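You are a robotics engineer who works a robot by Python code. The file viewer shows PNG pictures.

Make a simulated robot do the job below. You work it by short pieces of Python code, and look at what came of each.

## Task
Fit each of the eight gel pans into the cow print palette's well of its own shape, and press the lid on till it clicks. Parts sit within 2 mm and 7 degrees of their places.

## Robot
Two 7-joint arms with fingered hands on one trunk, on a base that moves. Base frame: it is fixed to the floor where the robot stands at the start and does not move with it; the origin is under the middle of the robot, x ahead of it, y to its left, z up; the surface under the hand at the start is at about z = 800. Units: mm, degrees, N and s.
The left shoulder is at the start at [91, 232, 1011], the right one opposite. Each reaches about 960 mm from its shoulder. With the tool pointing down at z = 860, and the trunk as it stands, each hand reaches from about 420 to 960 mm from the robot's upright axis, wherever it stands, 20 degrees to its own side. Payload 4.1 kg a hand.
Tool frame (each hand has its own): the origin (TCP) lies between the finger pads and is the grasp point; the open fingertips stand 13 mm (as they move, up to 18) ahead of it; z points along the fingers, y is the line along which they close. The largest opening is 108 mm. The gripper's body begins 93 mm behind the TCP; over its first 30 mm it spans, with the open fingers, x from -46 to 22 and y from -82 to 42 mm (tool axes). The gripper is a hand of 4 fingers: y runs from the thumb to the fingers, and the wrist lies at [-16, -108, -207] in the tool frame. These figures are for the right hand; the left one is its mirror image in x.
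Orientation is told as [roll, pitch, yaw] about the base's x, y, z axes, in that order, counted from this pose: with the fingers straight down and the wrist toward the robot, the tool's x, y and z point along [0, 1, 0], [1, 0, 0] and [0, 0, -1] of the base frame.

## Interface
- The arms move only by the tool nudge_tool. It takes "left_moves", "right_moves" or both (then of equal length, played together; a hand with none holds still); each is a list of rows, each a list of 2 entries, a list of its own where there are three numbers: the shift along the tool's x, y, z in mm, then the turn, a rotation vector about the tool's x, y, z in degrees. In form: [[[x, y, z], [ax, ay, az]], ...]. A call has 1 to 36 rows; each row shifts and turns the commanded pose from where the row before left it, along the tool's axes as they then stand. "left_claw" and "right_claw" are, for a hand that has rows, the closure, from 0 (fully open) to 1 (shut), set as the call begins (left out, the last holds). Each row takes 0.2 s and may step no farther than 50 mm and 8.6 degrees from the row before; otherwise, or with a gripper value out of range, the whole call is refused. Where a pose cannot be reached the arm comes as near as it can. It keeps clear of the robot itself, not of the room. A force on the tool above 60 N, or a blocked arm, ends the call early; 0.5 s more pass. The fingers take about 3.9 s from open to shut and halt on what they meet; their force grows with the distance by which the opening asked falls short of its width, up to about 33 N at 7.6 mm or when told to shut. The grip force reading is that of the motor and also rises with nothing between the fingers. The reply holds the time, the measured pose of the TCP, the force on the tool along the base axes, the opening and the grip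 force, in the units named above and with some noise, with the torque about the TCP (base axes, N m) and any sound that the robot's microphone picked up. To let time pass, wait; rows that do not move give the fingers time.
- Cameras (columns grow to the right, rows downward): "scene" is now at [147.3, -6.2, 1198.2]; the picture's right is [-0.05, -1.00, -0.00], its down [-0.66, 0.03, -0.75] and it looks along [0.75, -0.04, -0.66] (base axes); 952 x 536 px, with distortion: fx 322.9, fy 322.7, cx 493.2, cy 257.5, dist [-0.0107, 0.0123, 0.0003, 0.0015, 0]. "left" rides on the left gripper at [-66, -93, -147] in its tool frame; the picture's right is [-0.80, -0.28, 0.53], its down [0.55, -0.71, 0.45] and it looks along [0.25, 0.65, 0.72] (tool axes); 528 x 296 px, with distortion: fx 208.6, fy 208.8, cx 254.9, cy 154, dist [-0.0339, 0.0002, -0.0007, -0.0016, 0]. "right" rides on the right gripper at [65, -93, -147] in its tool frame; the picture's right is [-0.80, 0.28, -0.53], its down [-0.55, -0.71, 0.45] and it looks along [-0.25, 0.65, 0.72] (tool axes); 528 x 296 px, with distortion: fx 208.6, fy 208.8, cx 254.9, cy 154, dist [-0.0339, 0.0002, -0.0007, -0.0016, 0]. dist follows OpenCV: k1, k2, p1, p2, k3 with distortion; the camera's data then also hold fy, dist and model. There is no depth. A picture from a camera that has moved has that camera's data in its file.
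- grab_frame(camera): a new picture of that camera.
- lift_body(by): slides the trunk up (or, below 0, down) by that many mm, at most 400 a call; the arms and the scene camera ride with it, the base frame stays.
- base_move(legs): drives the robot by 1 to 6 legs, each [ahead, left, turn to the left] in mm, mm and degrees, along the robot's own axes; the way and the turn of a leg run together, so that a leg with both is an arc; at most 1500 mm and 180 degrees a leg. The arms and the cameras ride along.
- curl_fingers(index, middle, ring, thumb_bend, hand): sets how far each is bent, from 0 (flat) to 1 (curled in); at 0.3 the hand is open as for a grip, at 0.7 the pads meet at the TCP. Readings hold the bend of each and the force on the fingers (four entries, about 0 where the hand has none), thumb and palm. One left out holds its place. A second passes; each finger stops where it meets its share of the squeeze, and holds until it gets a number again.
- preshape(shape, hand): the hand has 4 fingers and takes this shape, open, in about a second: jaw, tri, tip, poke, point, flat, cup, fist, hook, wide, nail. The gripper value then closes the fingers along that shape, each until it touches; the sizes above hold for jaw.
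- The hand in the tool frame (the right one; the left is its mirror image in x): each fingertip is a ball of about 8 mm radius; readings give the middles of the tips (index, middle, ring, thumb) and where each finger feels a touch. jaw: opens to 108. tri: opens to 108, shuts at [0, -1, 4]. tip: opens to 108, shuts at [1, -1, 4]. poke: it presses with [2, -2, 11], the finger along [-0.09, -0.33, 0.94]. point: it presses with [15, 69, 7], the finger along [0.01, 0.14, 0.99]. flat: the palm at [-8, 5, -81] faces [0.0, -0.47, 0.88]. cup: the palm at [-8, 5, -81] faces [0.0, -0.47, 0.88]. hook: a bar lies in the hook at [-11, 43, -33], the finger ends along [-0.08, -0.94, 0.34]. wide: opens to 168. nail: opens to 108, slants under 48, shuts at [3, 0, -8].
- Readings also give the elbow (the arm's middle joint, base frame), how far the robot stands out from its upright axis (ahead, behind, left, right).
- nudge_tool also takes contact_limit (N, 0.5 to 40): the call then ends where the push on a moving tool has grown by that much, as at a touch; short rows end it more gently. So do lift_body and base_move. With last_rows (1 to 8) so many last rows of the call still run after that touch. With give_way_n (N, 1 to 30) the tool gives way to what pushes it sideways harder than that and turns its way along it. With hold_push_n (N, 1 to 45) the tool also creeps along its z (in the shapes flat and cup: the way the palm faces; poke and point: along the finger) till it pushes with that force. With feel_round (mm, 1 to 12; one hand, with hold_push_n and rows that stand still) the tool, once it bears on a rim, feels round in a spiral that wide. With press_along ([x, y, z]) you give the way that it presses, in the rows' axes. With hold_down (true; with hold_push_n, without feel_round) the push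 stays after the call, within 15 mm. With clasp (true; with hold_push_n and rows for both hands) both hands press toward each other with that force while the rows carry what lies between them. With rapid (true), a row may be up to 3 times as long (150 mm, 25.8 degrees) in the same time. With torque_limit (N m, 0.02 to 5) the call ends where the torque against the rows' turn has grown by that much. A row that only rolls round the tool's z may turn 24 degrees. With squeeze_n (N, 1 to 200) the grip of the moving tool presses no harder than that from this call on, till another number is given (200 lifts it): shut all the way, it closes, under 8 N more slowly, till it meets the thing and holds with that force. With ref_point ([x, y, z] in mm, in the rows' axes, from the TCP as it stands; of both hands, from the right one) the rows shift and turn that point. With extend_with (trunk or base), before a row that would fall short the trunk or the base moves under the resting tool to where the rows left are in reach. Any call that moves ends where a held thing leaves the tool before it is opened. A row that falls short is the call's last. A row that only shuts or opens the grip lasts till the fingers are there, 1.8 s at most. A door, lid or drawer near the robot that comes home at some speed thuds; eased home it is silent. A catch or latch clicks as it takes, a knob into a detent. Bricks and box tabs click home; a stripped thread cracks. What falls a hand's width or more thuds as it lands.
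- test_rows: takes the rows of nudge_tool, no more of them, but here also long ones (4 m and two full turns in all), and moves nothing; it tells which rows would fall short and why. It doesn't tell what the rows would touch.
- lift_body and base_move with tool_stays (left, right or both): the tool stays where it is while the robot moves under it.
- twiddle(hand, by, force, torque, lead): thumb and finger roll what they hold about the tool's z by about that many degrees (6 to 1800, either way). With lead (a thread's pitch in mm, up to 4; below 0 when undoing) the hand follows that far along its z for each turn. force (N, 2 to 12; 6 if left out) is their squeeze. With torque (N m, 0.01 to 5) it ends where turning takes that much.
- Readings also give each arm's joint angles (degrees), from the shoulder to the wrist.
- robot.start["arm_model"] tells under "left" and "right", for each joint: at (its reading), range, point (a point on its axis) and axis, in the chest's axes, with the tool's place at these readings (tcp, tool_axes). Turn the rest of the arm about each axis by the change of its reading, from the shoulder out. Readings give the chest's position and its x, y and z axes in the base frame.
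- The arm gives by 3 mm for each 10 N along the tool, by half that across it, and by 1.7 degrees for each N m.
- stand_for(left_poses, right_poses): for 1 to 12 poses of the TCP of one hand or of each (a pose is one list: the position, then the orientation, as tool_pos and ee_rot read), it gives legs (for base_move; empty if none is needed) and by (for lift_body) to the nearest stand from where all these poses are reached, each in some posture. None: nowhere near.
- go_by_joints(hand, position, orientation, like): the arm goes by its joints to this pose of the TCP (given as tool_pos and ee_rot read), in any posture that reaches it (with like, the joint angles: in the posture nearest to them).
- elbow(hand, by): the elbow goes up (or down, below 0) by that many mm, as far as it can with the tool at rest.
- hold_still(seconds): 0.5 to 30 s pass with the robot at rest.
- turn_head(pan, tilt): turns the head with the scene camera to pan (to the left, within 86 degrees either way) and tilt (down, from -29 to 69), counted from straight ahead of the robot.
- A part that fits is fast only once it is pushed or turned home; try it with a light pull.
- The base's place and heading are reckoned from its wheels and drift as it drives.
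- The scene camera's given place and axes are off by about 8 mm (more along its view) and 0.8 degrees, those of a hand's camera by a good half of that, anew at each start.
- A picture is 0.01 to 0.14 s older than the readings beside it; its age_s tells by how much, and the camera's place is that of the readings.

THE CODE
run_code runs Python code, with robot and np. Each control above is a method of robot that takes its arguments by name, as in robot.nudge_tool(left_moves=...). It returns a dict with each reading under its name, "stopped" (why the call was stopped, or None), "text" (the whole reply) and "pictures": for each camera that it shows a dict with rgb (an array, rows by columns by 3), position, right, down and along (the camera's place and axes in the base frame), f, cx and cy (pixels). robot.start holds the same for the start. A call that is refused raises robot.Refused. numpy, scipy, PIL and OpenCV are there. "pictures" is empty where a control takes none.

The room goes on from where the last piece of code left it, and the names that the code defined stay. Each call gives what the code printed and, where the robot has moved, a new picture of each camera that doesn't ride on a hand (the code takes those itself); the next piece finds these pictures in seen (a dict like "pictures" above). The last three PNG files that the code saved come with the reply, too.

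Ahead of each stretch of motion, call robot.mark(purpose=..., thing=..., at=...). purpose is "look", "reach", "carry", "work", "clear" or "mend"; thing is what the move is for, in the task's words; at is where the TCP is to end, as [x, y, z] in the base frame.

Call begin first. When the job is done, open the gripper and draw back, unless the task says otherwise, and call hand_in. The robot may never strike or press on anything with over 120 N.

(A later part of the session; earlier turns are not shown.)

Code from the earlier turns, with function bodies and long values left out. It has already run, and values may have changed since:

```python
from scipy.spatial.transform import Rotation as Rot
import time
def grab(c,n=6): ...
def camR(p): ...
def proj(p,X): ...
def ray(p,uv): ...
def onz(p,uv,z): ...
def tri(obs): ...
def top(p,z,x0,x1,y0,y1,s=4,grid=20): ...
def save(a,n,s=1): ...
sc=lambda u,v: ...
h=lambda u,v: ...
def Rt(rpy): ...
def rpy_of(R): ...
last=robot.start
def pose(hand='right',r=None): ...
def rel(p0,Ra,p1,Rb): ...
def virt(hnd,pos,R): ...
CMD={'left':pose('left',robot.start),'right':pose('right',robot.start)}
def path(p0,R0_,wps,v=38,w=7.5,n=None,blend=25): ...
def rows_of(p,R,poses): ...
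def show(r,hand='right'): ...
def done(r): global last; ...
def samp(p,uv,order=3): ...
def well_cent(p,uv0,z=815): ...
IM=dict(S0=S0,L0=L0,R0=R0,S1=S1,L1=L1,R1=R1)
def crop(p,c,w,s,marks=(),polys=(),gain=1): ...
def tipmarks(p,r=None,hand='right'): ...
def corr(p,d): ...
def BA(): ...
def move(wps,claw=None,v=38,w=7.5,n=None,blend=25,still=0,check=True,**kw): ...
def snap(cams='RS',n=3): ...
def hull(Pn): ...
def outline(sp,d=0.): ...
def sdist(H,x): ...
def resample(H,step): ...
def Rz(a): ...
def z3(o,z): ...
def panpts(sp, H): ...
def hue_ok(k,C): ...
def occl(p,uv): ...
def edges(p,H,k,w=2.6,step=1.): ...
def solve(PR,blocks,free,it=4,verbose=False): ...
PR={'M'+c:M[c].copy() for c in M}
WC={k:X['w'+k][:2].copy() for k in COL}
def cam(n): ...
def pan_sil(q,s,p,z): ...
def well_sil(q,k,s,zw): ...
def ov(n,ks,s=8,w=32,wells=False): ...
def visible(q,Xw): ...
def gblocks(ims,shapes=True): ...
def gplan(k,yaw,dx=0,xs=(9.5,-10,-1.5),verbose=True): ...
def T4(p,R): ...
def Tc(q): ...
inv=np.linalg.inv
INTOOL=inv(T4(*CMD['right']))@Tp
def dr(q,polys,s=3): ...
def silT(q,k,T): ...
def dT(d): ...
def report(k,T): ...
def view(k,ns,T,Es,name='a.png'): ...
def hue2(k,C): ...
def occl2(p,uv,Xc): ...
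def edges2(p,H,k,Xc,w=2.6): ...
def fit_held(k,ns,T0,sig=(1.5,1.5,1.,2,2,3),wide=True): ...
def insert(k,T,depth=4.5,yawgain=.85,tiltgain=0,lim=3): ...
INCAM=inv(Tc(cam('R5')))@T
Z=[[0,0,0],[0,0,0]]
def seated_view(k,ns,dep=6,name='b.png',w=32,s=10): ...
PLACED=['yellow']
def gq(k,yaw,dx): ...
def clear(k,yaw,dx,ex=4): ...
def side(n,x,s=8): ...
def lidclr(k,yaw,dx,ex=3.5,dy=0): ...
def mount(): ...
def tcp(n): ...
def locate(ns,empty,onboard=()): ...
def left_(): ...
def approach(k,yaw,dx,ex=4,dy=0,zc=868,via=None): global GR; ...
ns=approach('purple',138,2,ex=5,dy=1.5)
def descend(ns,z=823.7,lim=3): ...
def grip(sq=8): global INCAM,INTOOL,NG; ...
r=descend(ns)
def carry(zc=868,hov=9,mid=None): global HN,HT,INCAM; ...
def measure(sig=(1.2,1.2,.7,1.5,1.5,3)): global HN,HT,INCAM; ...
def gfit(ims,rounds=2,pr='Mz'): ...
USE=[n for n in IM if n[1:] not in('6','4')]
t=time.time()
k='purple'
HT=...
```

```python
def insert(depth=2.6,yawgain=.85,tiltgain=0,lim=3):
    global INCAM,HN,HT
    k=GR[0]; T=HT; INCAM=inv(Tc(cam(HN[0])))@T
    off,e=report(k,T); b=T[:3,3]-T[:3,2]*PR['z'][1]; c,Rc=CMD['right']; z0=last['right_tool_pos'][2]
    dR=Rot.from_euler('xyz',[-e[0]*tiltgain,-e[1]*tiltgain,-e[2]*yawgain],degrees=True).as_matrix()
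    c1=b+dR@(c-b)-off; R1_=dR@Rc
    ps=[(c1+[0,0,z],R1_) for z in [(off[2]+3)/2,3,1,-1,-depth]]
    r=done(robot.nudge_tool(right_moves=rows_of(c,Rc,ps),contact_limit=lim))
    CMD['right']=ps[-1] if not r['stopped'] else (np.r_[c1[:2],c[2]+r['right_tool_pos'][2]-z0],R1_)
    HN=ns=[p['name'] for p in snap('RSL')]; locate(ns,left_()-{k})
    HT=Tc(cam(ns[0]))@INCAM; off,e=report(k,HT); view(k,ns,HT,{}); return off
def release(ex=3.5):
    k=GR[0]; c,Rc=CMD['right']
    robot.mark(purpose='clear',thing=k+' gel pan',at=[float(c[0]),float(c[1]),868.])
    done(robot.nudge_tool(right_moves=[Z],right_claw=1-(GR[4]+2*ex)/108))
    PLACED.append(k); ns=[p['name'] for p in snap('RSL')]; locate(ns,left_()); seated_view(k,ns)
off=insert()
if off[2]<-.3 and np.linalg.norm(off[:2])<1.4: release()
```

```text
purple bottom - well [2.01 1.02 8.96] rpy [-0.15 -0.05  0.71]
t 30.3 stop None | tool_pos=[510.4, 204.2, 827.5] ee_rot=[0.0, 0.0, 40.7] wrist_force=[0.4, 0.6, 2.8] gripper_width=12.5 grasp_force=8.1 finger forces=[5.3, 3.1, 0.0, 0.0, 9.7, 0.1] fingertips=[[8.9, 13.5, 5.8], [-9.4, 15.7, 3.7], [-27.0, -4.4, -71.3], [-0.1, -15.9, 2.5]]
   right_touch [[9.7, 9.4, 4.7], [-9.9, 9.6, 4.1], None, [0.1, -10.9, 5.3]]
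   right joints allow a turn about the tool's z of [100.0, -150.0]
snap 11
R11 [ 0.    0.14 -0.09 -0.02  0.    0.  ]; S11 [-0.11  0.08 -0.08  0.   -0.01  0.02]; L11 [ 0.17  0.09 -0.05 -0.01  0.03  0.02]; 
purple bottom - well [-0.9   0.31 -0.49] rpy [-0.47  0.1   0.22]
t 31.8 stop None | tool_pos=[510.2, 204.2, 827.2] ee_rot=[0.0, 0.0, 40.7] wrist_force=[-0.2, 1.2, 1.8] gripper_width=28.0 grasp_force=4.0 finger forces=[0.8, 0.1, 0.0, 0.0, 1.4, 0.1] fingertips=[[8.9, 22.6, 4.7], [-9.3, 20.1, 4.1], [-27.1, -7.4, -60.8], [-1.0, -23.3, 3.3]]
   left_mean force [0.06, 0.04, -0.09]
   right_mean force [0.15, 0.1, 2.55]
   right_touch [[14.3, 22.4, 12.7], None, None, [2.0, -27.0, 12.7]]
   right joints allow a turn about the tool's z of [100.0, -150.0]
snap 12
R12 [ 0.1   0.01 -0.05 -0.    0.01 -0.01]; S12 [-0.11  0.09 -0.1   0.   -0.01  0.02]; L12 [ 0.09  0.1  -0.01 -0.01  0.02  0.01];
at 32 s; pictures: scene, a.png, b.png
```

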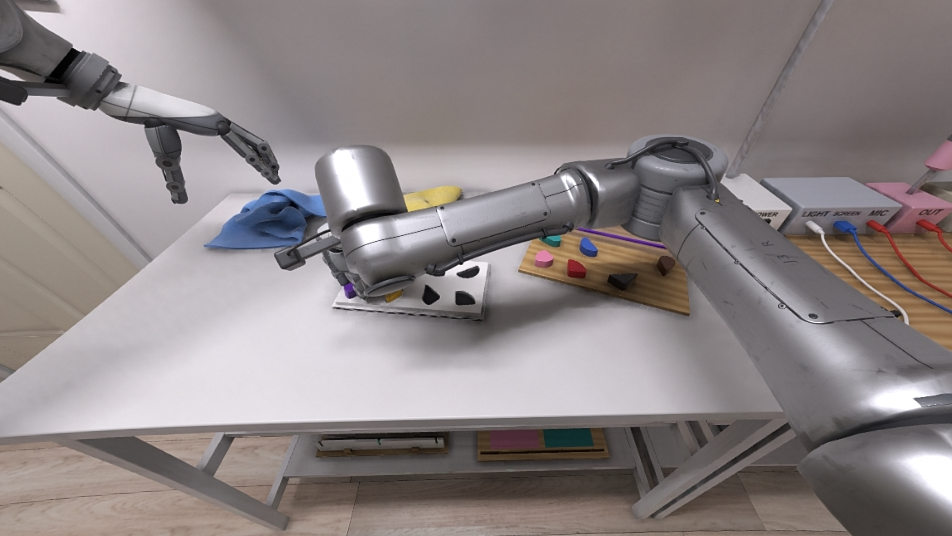

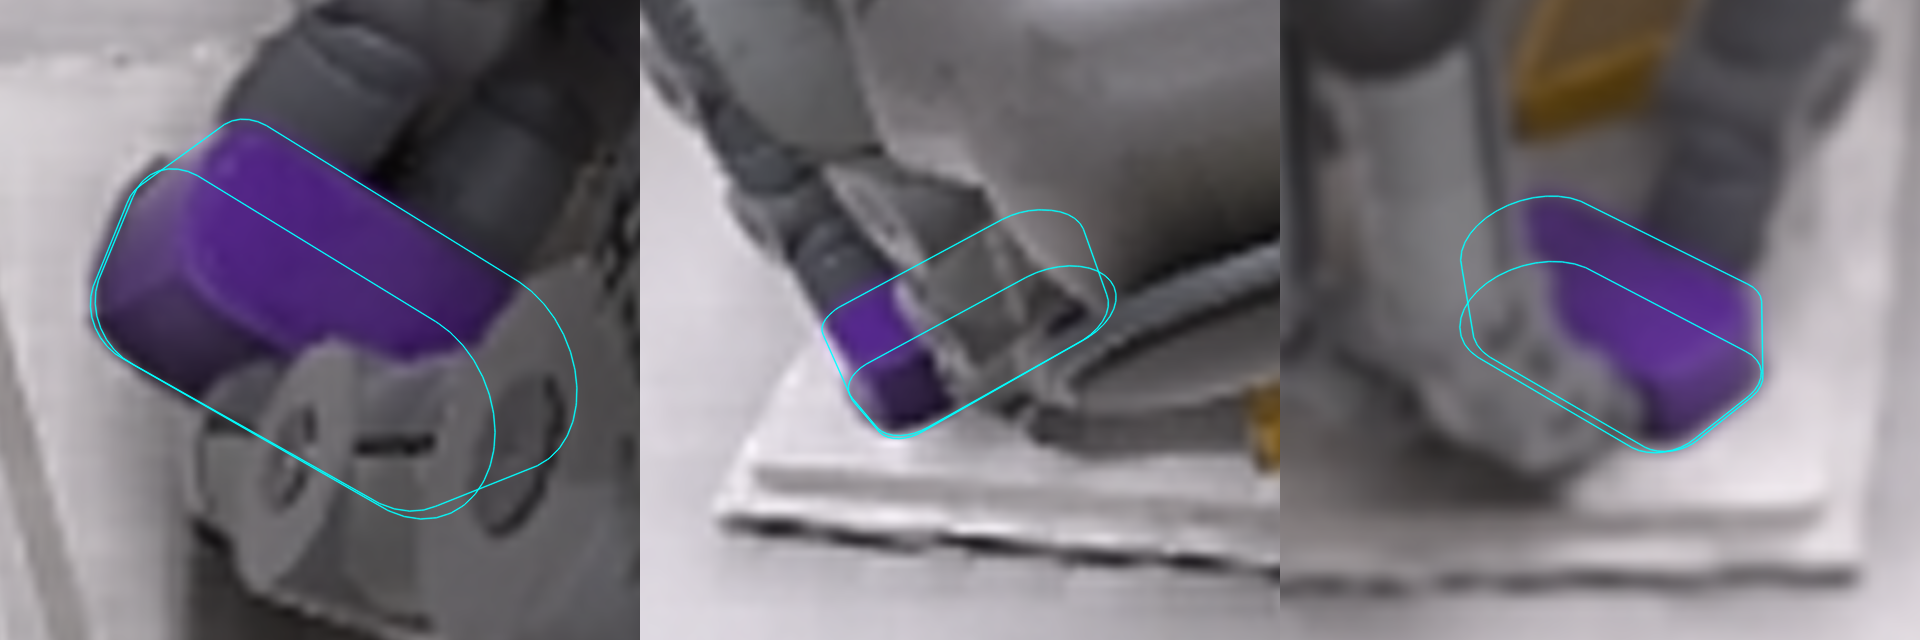

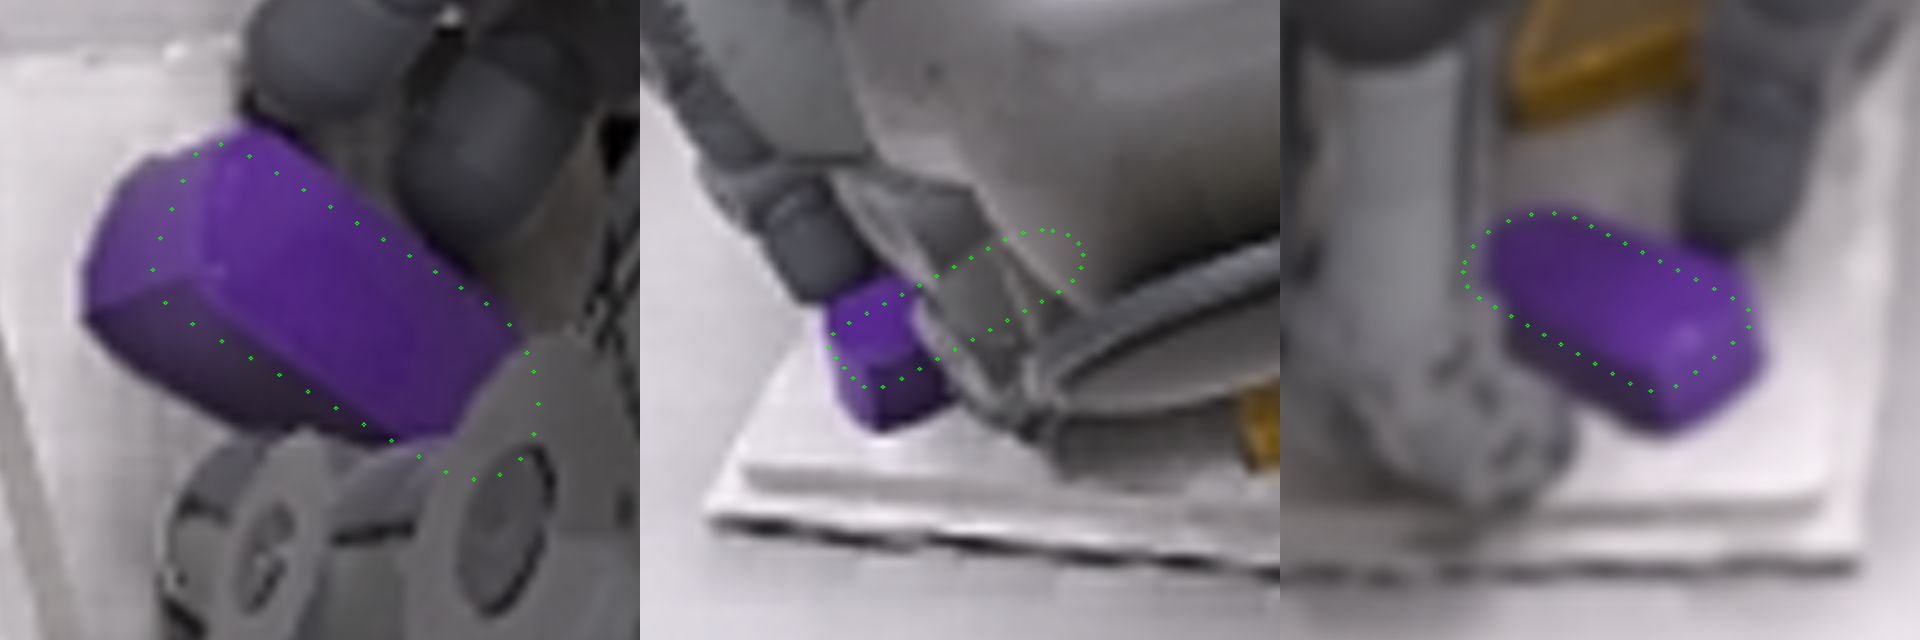

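```python
k='purple'; ns=['R12','S12','L12']
_h2=hue2
def hue2(k,C):
    r,g,b=(C+3).T
    if k=='purple': return (b>1.22*g)&(r>1.1*g)&(b-g>12)
    return _h2(k,C)
ax=Rz(-47)[:,0]; lat=Rz(-47)[:,1]
T0=T4([*(WC[k]+ax[:2]*1),PR['zw'][0]+PR['z'][1]-3],Rot.from_rotvec(np.radians(8)*lat).as_matrix())
_sil=silT
def silW(q,k,T):
    Xw=panpts(PR['s'+k],PR['z'][1])@T[:3,:3].T+T[:3,3]; Xw=Xw+np.maximum(0,PR['zw'][0]-Xw[:,2])[:,None]*T[:3,2]/T[2,2]
    return hull(proj(q,Xw))
silT=silW
T,Es=fit_held(k,ns,T0,sig=(3,3,2,6,6,4)); off,e=report(k,T); print('along',off@ax,'lat',off@lat,np.degrees(Rot.from_matrix(T[:3,:3]).as_rotvec())@Rz(-47))
view(k,ns,T,Es)
save(np.hstack([crop(cam(n),(240,200),24,18,gain=1.2) for n in ['R11','R12']]),'b.png')
```

```text
held d [-0.54  0.24  0.34  0.44  1.84  1.14] +- [0.41 0.26 0.31 1.64 2.02 1.  ] [77, 32, 56]
purple bottom - well [-1.87  1.23 -2.36] rpy [6.45 7.16 1.61]
along -2.1758197538604307 lat -0.5311976205907667 [-0.97  9.58  1.21]
at 32 s; pictures: a.png, b.png
```

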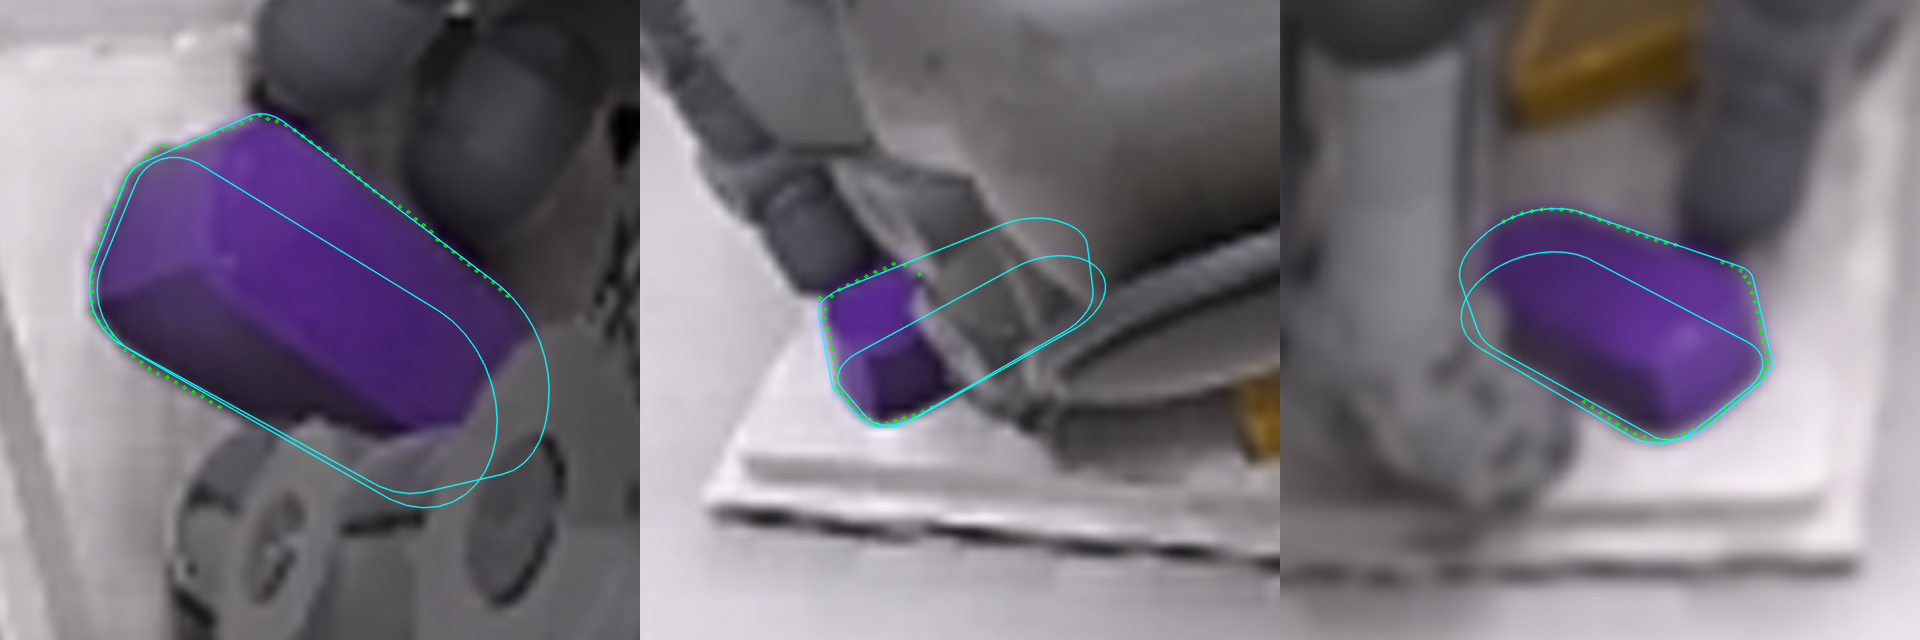

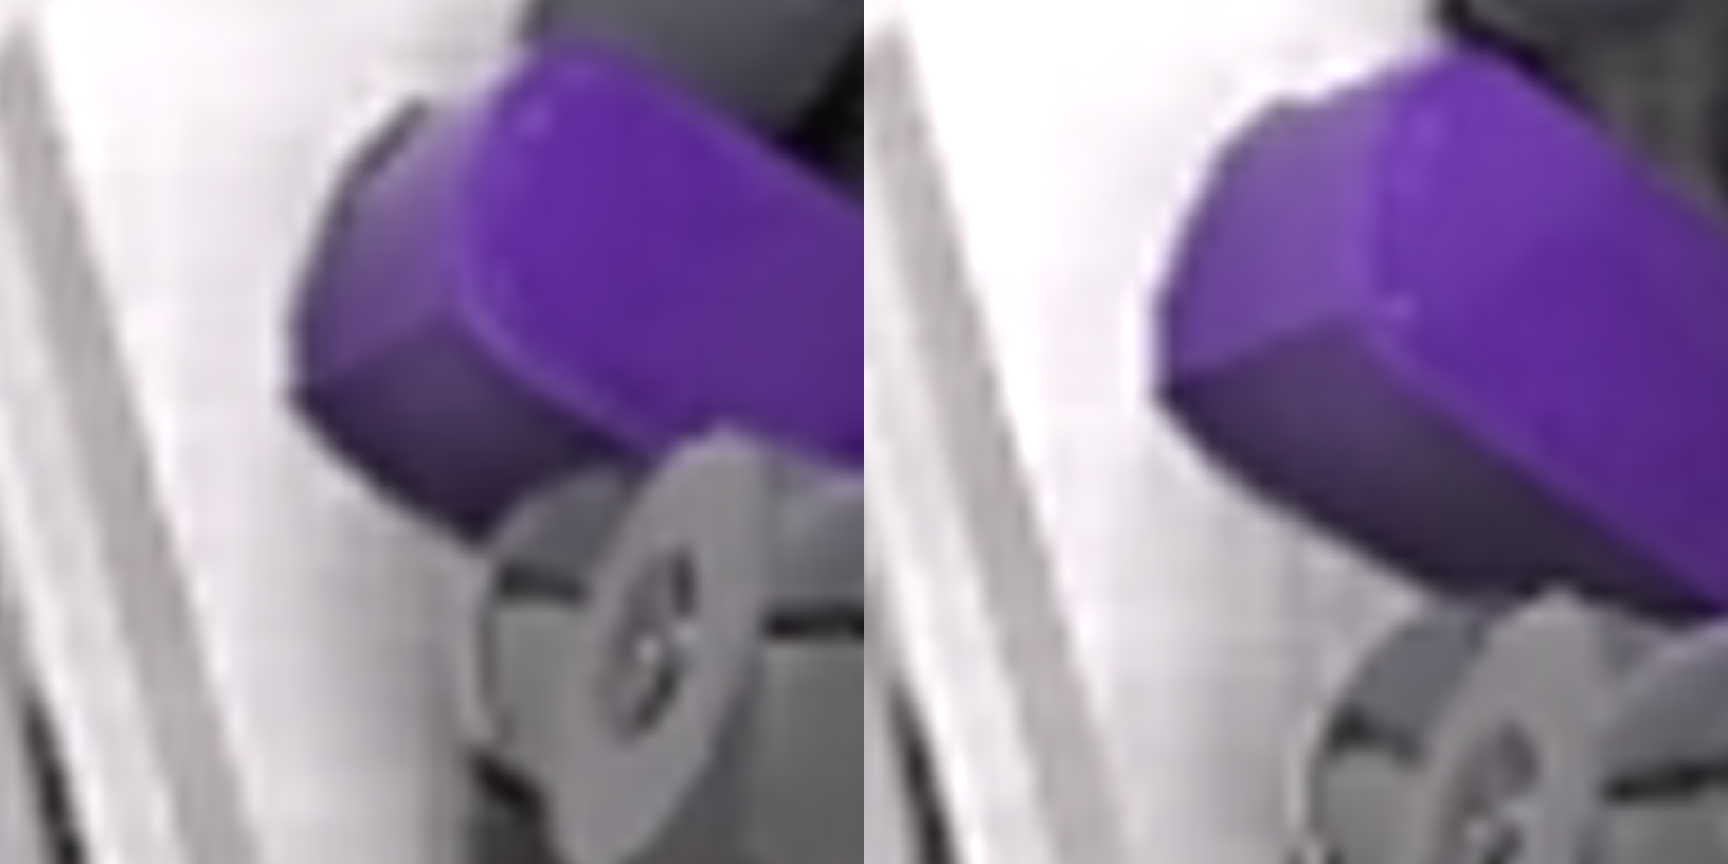

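```python
c,Rc=CMD['right']; Tt=tcp('R12'); print(Tt[:3,3],c)
topc=T[:3,3]+T[:3,:3]@(ax*-13); print('press at',topc)
e=Tt[:3,3]-c; e[2]=.3
tip=np.array([9.2,21.8,12.3])
p1=topc-Rc@tip-e; print(p1)
robot.mark(purpose='mend',thing='purple gel pan',at=(p1-[0,0,5]).tolist())
move([([c[0],c[1],p1[2]+5],Rc),(p1+[0,0,4]-ax*1.5,Rc)],v=12,blend=3,check=False)
ps=[(p1+[0,0,dz]+ax*da,Rc) for dz,da in [(1.5,-1),(0,0),(-1.2,1.2),(-2.5,2),(-4,2),(-5.5,1.5),(-6.5,1)]]
r=done(robot.nudge_tool(right_moves=rows_of(*CMD['right'],ps),contact_limit=6))
CMD['right']=ps[-1] if not r['stopped'] else (np.r_[ps[-2][0][:2],r['right_tool_pos'][2]-.3],Rc)
ns=[p['name'] for p in snap('RSL')]; locate(ns,left_()); seated_view(k,ns)
```

```text
[510.75 203.55 827.39] [509.19 202.82 826.06]
press at [503.33 210.45 828.79]
[491.27 188.51 840.79]
t 33.4 stop stopped in row 6 (right hand): the held thing left the tool; the commanded pose is now the measured one | tool_pos=[493.3, 191.5, 845.2] ee_rot=[0.0, -0.1, 40.7] wrist_force=[0.5, -0.5, 0.6] gripper_width=22.5 grasp_force=0.0 finger forces=[0.0, 0.0, 0.0, 0.0, 0.0, 0.0] fingertips=[[9.6, 19.9, 5.2], [-9.3, 20.1, 4.1], [-26.8, -8.0, -60.9], [-0.8, -21.1, 3.9]]
   right joints allow a turn about the tool's z of [110.0, -170.0]
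   stopped in row 6 (right hand) the held thing left the tool; the commanded pose is now the measured one
t 35.2 stop None | tool_pos=[492.0, 187.9, 835.3] ee_rot=[0.1, -0.2, 40.8] wrist_force=[1.3, -0.1, 3.9] gripper_width=24.3 grasp_force=0.0 finger forces=[3.6, 0.0, 0.0, 0.1, 0.0, 0.1] fingertips=[[7.9, 20.4, 3.8], [-9.3, 20.1, 4.1], [-26.8, -8.0, -60.9], [-1.0, -20.8, 3.2]]
   right_touch [[11.2, 21.1, 12.3], None, None, None]
   right joints allow a turn about the tool's z of [110.0, -170.0]
snap 13
R13 [ 0.34 -0.45  0.01  0.05  0.04 -0.04]; S13 [-0.05  0.03 -0.   -0.01 -0.02 -0.01]; L13 [ 0.03  0.06  0.11 -0.02 -0.01  0.05];
at 35 s; pictures: scene, b.png
```

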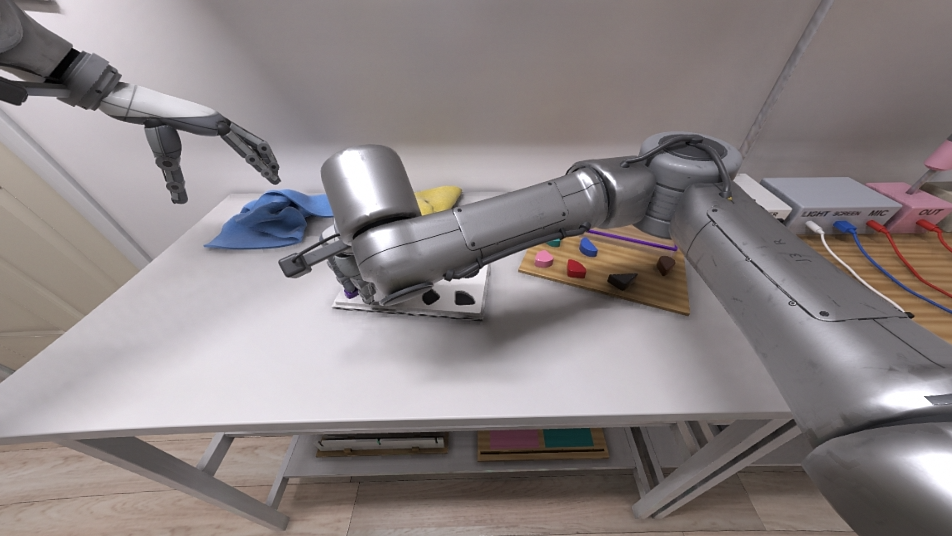

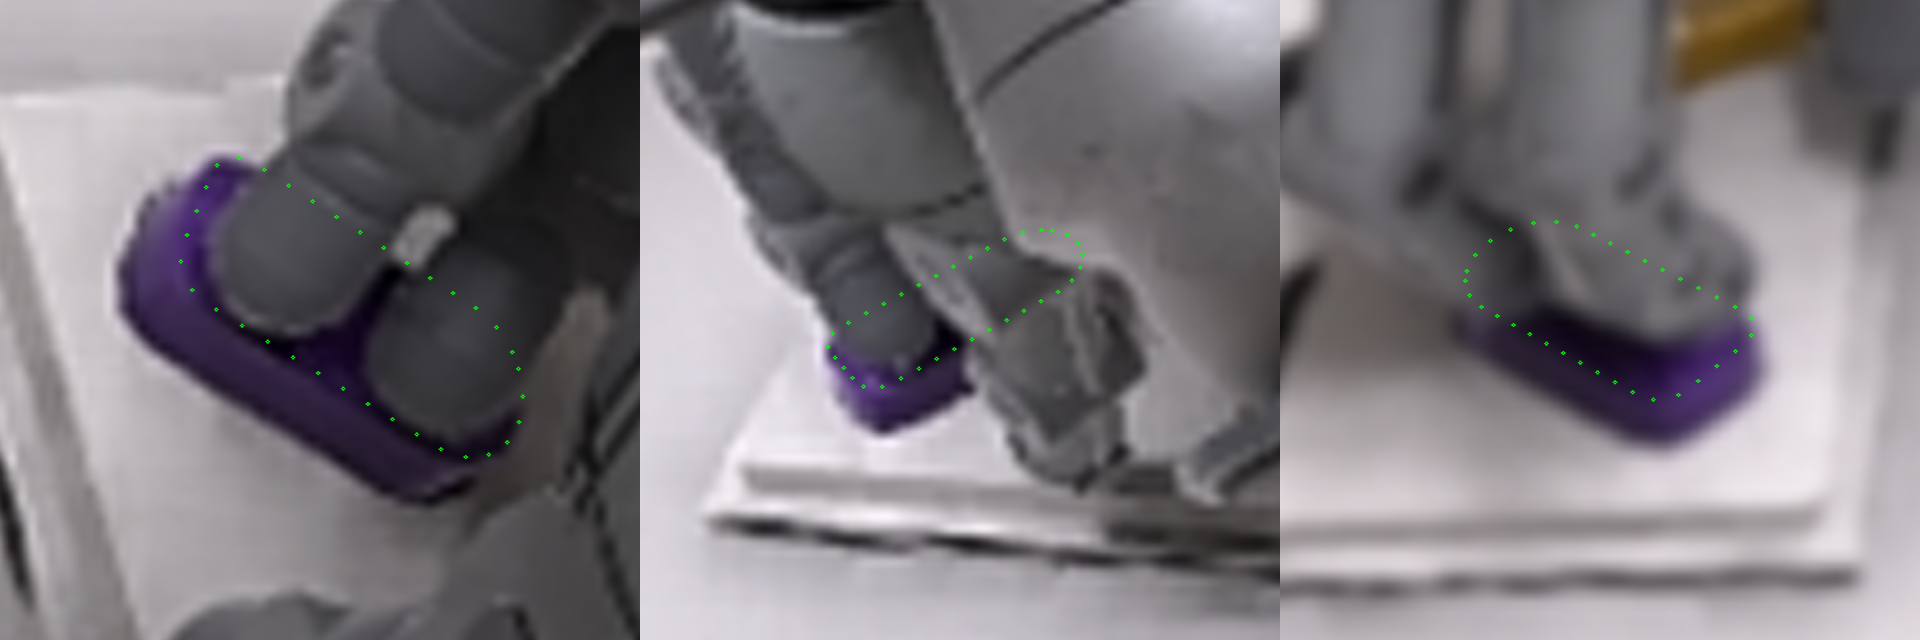

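```python
for a in [(55,-3),(55,-4),(60,-3),(65,-2),(70,-2),(75,-1),(80,0),(85,0),(90,1)]: print(a,*[x.round(1) for x in gq('brown',*a)])
ns=approach('brown',58,-3,ex=5)
save(ov(ns[0],['brown'],10,36),'a.png')
```

```text
(55, -3) [ 16.5  17.  -19.5] [ 34.8 -29.4  -2.4]
(55, -4) [ 17.   16.4 -19.4] [ 26.6 -29.4  -4.1]
(60, -3) [ 16.2  16.8 -19.9] [ 29.8 -34.4   0.9]
(65, -2) [ 15.6  16.9 -20.2] [ 24.8 -26.   -5.4]
(70, -2) [ 15.7  16.6 -20.4] [ 19.8 -22.1  -0.9]
(75, -1) [ 15.6  16.7 -20.7] [ 14.8 -22.5   4.1]
(80, 0) [ 15.9  16.8 -21. ] [  9.8 -20.9   9.1]
(85, 0) [ 16.6  16.4 -21.2] [  4.8 -19.    3.4]
(90, 1) [ 17.4  16.4 -21.4] [ -0.2 -19.6   5.6]
brown 58 -3 ys [ 17.5  17.9 -20.7] normals [ 32. -32.  -1.] width 24.0
t 39.5 stop None | tool_pos=[555.3, -328.3, 845.3] ee_rot=[0.3, 0.0, 57.9] wrist_force=[0.5, 0.4, 0.4] gripper_width=33.0 grasp_force=0.0 finger forces=[0.0, 0.0, 0.0, 0.0, 0.0, 0.0] fingertips=[[8.9, 25.4, 3.5], [-8.2, 24.9, 4.4], [-26.8, -8.0, -60.9], [-1.8, -24.9, 3.5]]
   right joints allow a turn about the tool's z of [160.0, -170.0]
snap 14
R14 [-0.17  0.2  -0.57  0.05  0.02  0.01]; S14 [ 0.08  0.1   0.07  0.   -0.01 -0.  ]; 
tcp err [ 0.05 -0.55 -0.06] [ 0.28  0.17 57.89]
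at 40 s; pictures: scene, r.png, a.png
```

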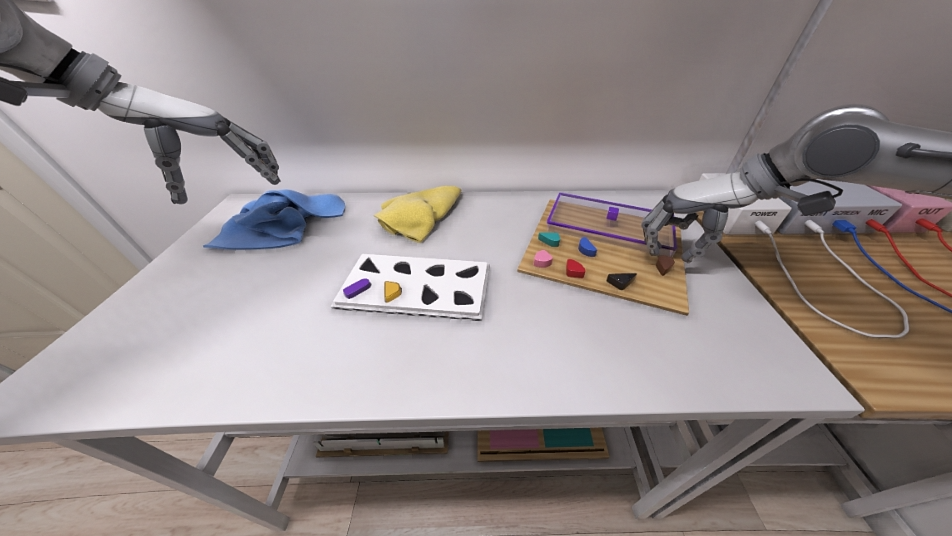

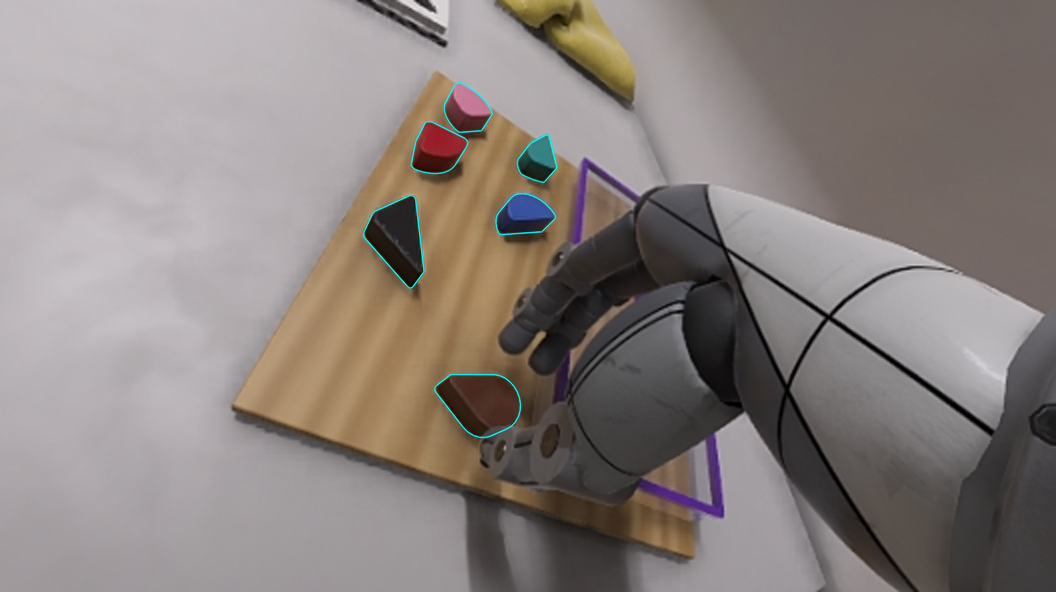

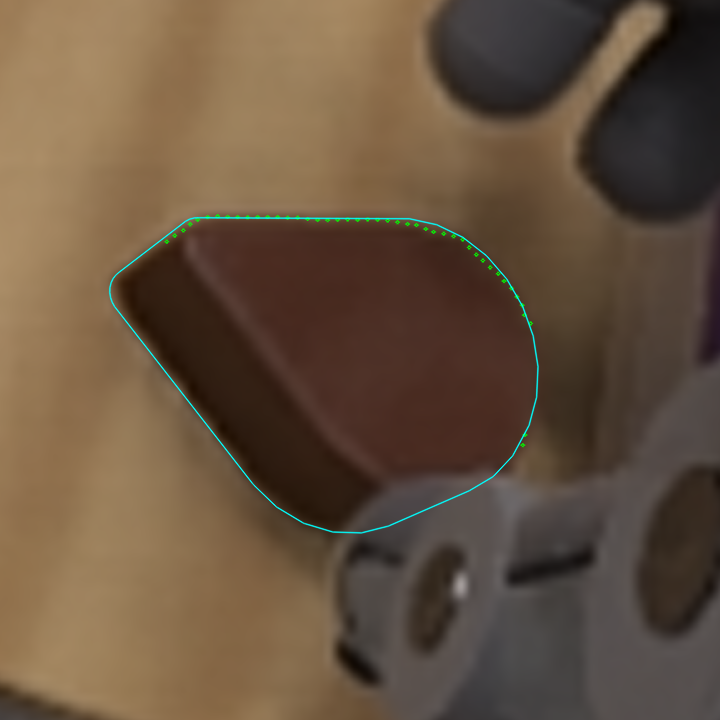

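```python
r=descend(ns,z=824.9,lim=None)
grip()
```

```text
t 40.6 stop None | tool_pos=[554.0, -326.3, 825.9] ee_rot=[0.4, 0.0, 57.9] wrist_force=[0.0, -0.1, 0.2] gripper_width=33.0 grasp_force=0.2 finger forces=[0.1, 0.0, 0.0, 0.1, 0.0, 0.0] fingertips=[[8.9, 25.4, 3.5], [-8.2, 24.9, 4.4], [-26.8, -8.0, -60.9], [-1.8, -24.9, 3.5]]
   right joints allow a turn about the tool's z of [160.0, -180.0]
t 42.1 stop None | tool_pos=[554.0, -326.4, 826.2] ee_rot=[0.2, 0.1, 57.8] wrist_force=[-0.8, 0.6, -0.1] gripper_width=18.6 grasp_force=5.5 finger forces=[3.1, 3.3, 0.0, 0.0, 5.8, 0.1] fingertips=[[8.4, 17.9, 5.4], [-9.1, 19.2, 4.2], [-26.9, -7.7, -64.5], [-1.3, -17.7, 4.2]]
   left_mean force [0.01, 0.13, 0.06]
   right_mean force [0.05, 0.25, 0.19]
   right_touch [[6.4, 13.2, 5.1], [-6.2, 14.2, 4.2], None, [-0.8, -11.8, 4.3]]
   right joints allow a turn about the tool's z of [160.0, -180.0]
snap 15
R15 [-0.12 -0.59 -0.3   0.03 -0.1   0.07]; S15 [ 0.06  0.1   0.08  0.01  0.   -0.01]; 
held d [-0.29  0.42  0.13 -0.04 -0.39  0.27] +- [0.29 0.49 0.37 1.45 1.41 1.58] [32, 10]
at 42 s; pictures: scene, a.png
```

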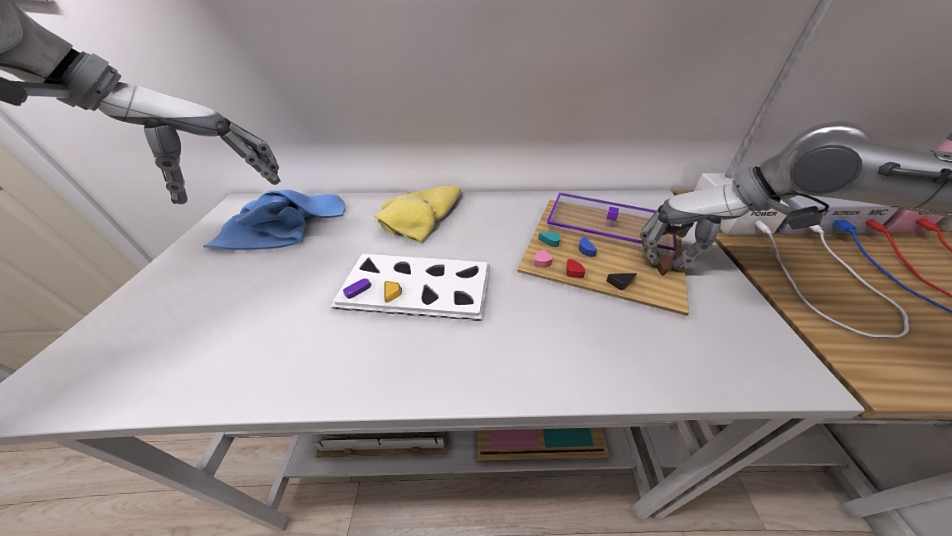

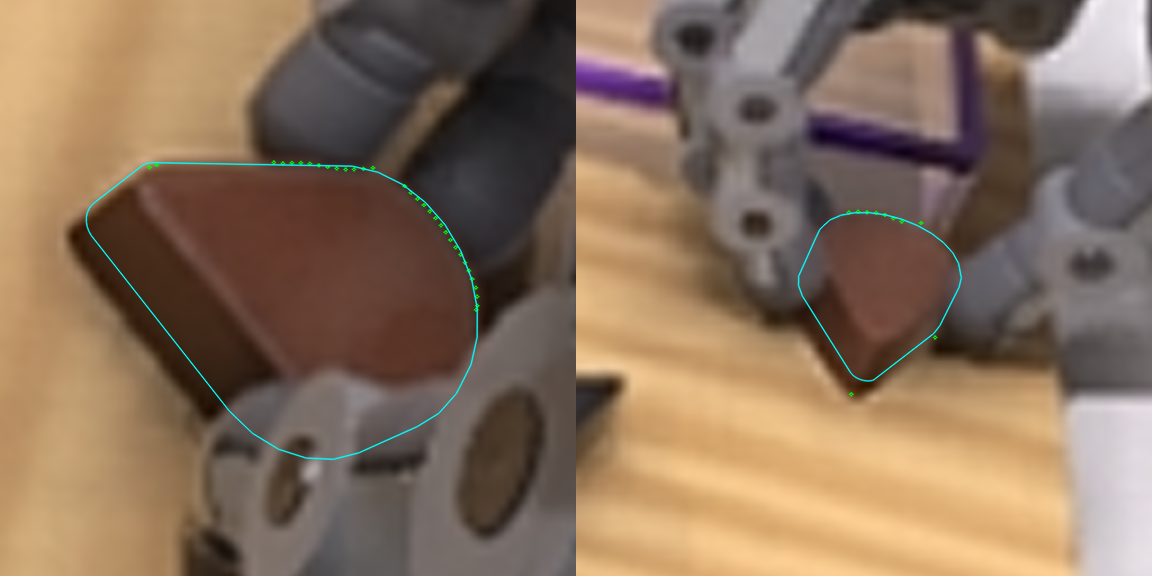

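```python
carry()
```

```text
t 46.6 stop None | tool_pos=[566.9, 137.4, 842.2] ee_rot=[-0.1, -0.2, 128.0] wrist_force=[0.6, -0.1, -0.7] gripper_width=19.5 grasp_force=8.0 finger forces=[3.7, 3.6, 0.1, 0.0, 7.4, 0.0] fingertips=[[9.3, 16.4, 3.9], [-10.1, 19.6, 4.1], [-26.8, -3.4, -70.5], [-0.9, -17.3, 3.1]]
   right_touch [[7.6, 12.6, 4.2], [-6.6, 14.3, 4.3], None, [-0.8, -12.0, 3.2]]
   right joints allow a turn about the tool's z of [210.0, -70.0]
snap 16
R16 [ 0.4  -0.93  0.36  0.08 -0.08  0.07]; S16 [ 0.02  0.04 -0.01  0.01  0.    0.01]; L16 [-0.03 -0.    0.18 -0.02 -0.03  0.04]; 
brown bottom - well [ 0.62 -0.77 10.26] rpy [ 0.38 -0.45  0.06]
held d [-0.19  0.06 -0.09 -1.13 -0.31  0.69] +- [0.17 0.28 0.27 1.12 1.02 0.78] [68, 40, 15]
brown bottom - well [ 0.52 -1.04 10.18] rpy [-0.76 -0.75  0.75]
at 47 s; pictures: scene, a.png, r.png
```

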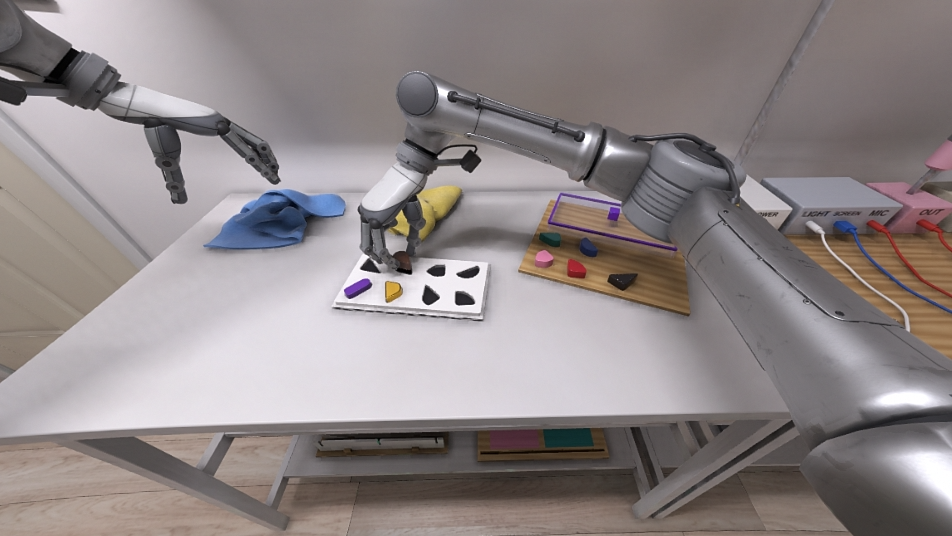

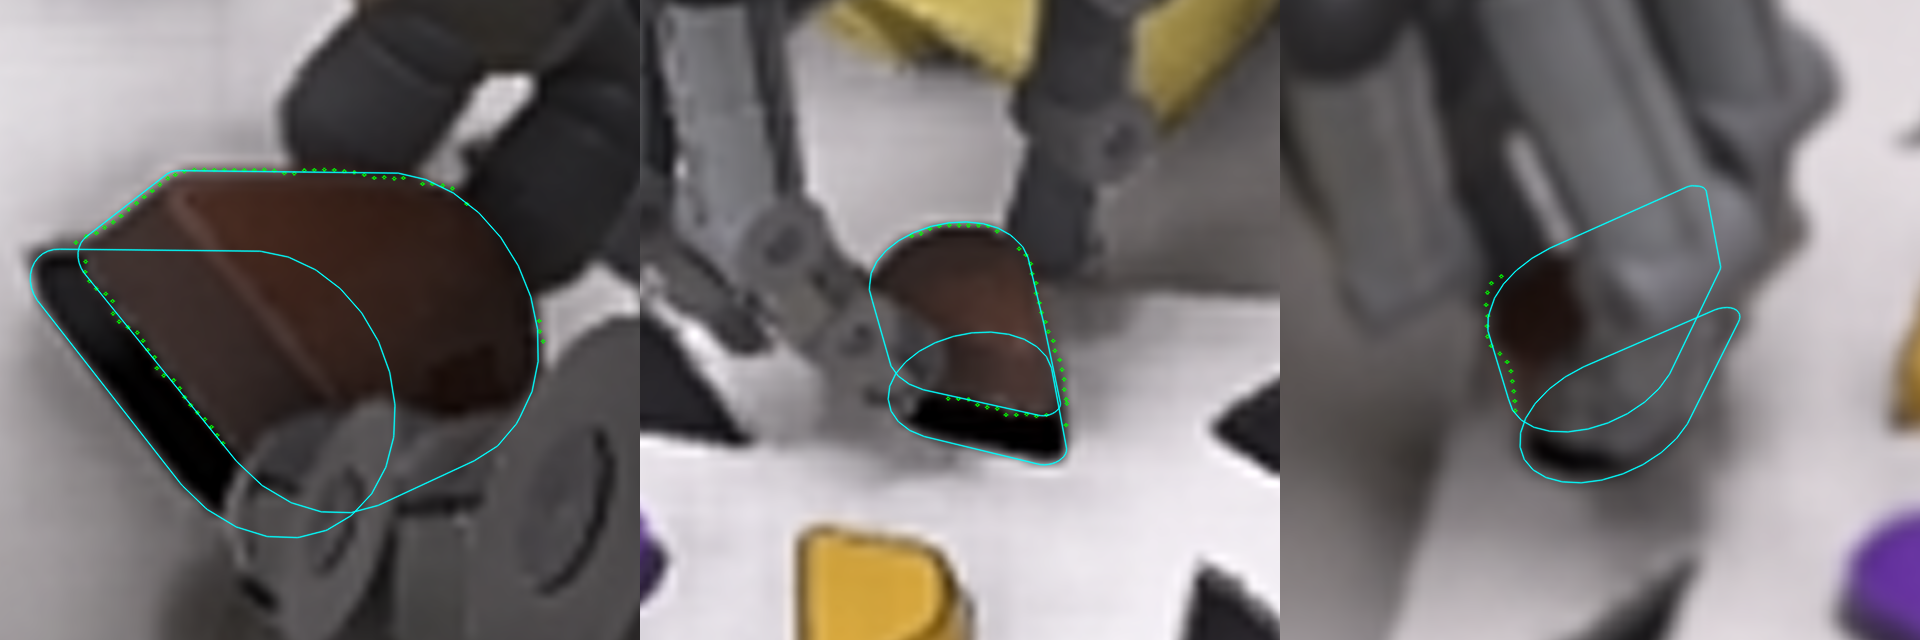

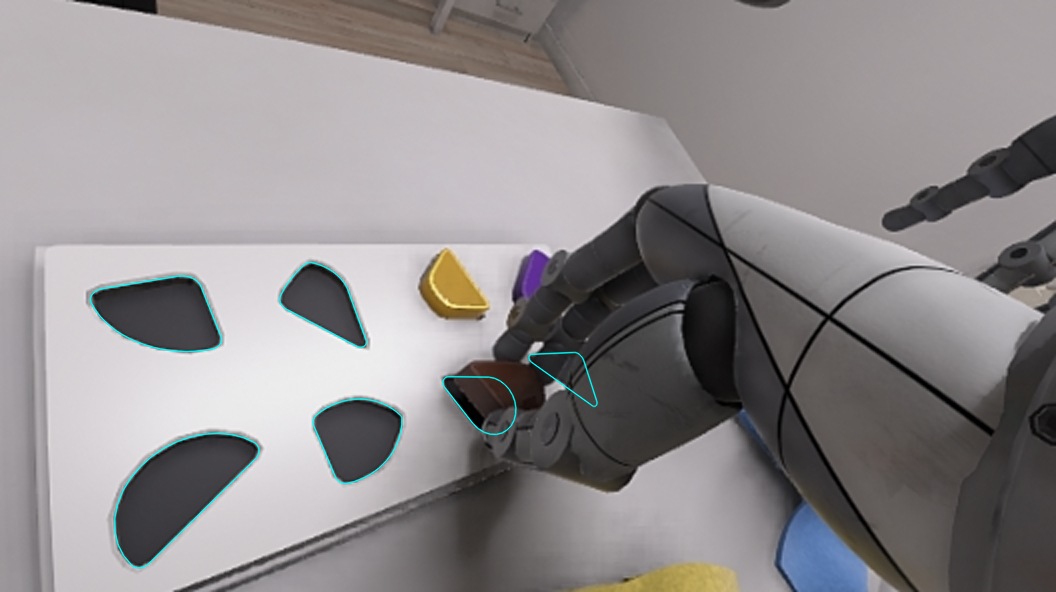

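```python
def release(ex=4.5,up=.8):
    k=GR[0]; c,Rc=CMD['right']
    robot.mark(purpose='clear',thing=k+' gel pan',at=[float(c[0]),float(c[1]),868.])
    done(robot.nudge_tool(right_moves=[[[0,0,-up],[0,0,0]]],right_claw=1-(GR[4]+2*ex)/108)); CMD['right']=(c+[0,0,up],Rc)
    PLACED.append(k); ns=[p['name'] for p in snap('RSL')]; locate(ns,left_()); seated_view(k,ns)
off=insert(depth=3.3)
if off[2]<-1.5 and np.linalg.norm(off[:2])<1.2: release(up=0)
```

```text
brown bottom - well [ 0.52 -1.04 10.18] rpy [-0.76 -0.75  0.75]
t 48.1 stop None | tool_pos=[565.2, 139.0, 827.9] ee_rot=[0.0, -0.2, 127.5] wrist_force=[0.0, -1.0, 1.7] gripper_width=19.4 grasp_force=8.3 finger forces=[3.7, 3.6, 0.1, 0.0, 9.2, 0.0] fingertips=[[9.3, 16.4, 3.9], [-10.1, 19.6, 4.1], [-26.8, -3.4, -70.5], [-0.9, -17.3, 3.1]]
   right_touch [[6.7, 13.6, 4.6], [-7.1, 13.7, 4.2], None, [-0.1, -14.3, 5.0]]
   right joints allow a turn about the tool's z of [210.0, -80.0]
snap 17
R17 [ 1.61 -0.52 -0.17 -0.01 -0.04  0.1 ]; S17 [ 0.06  0.02 -0.04  0.01  0.01 -0.02]; L17 [-0.06  0.03  0.15 -0.02 -0.04  0.04]; 
brown bottom - well [-0.39 -0.04 -2.93] rpy [-0.89 -0.66  0.33]
t 49.8 stop None | tool_pos=[565.1, 139.0, 827.7] ee_rot=[0.0, -0.2, 127.5] wrist_force=[-0.5, -1.0, 1.5] gripper_width=36.2 grasp_force=0.1 finger forces=[1.0, 0.1, 0.0, 0.0, 0.0, 0.0] fingertips=[[8.7, 23.9, 4.6], [-9.3, 23.7, 4.8], [-27.4, -8.1, -60.3], [-2.4, -27.8, 2.1]]
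   left_mean force [-0.02, -0.06, -0.06]
   right_mean force [-0.12, 0.23, 1.77]
   right_touch [[13.0, 25.4, 12.7], None, None, None]
   right joints allow a turn about the tool's z of [210.0, -80.0]
snap 18
R18 [ 1.54 -0.54 -0.13 -0.   -0.02  0.12]; S18 [ 0.03  0.03  0.03  0.01  0.01 -0.02]; L18 [-0.03  0.01  0.18 -0.02 -0.04  0.04];
at 50 s; pictures: scene, a.png, b.png
```

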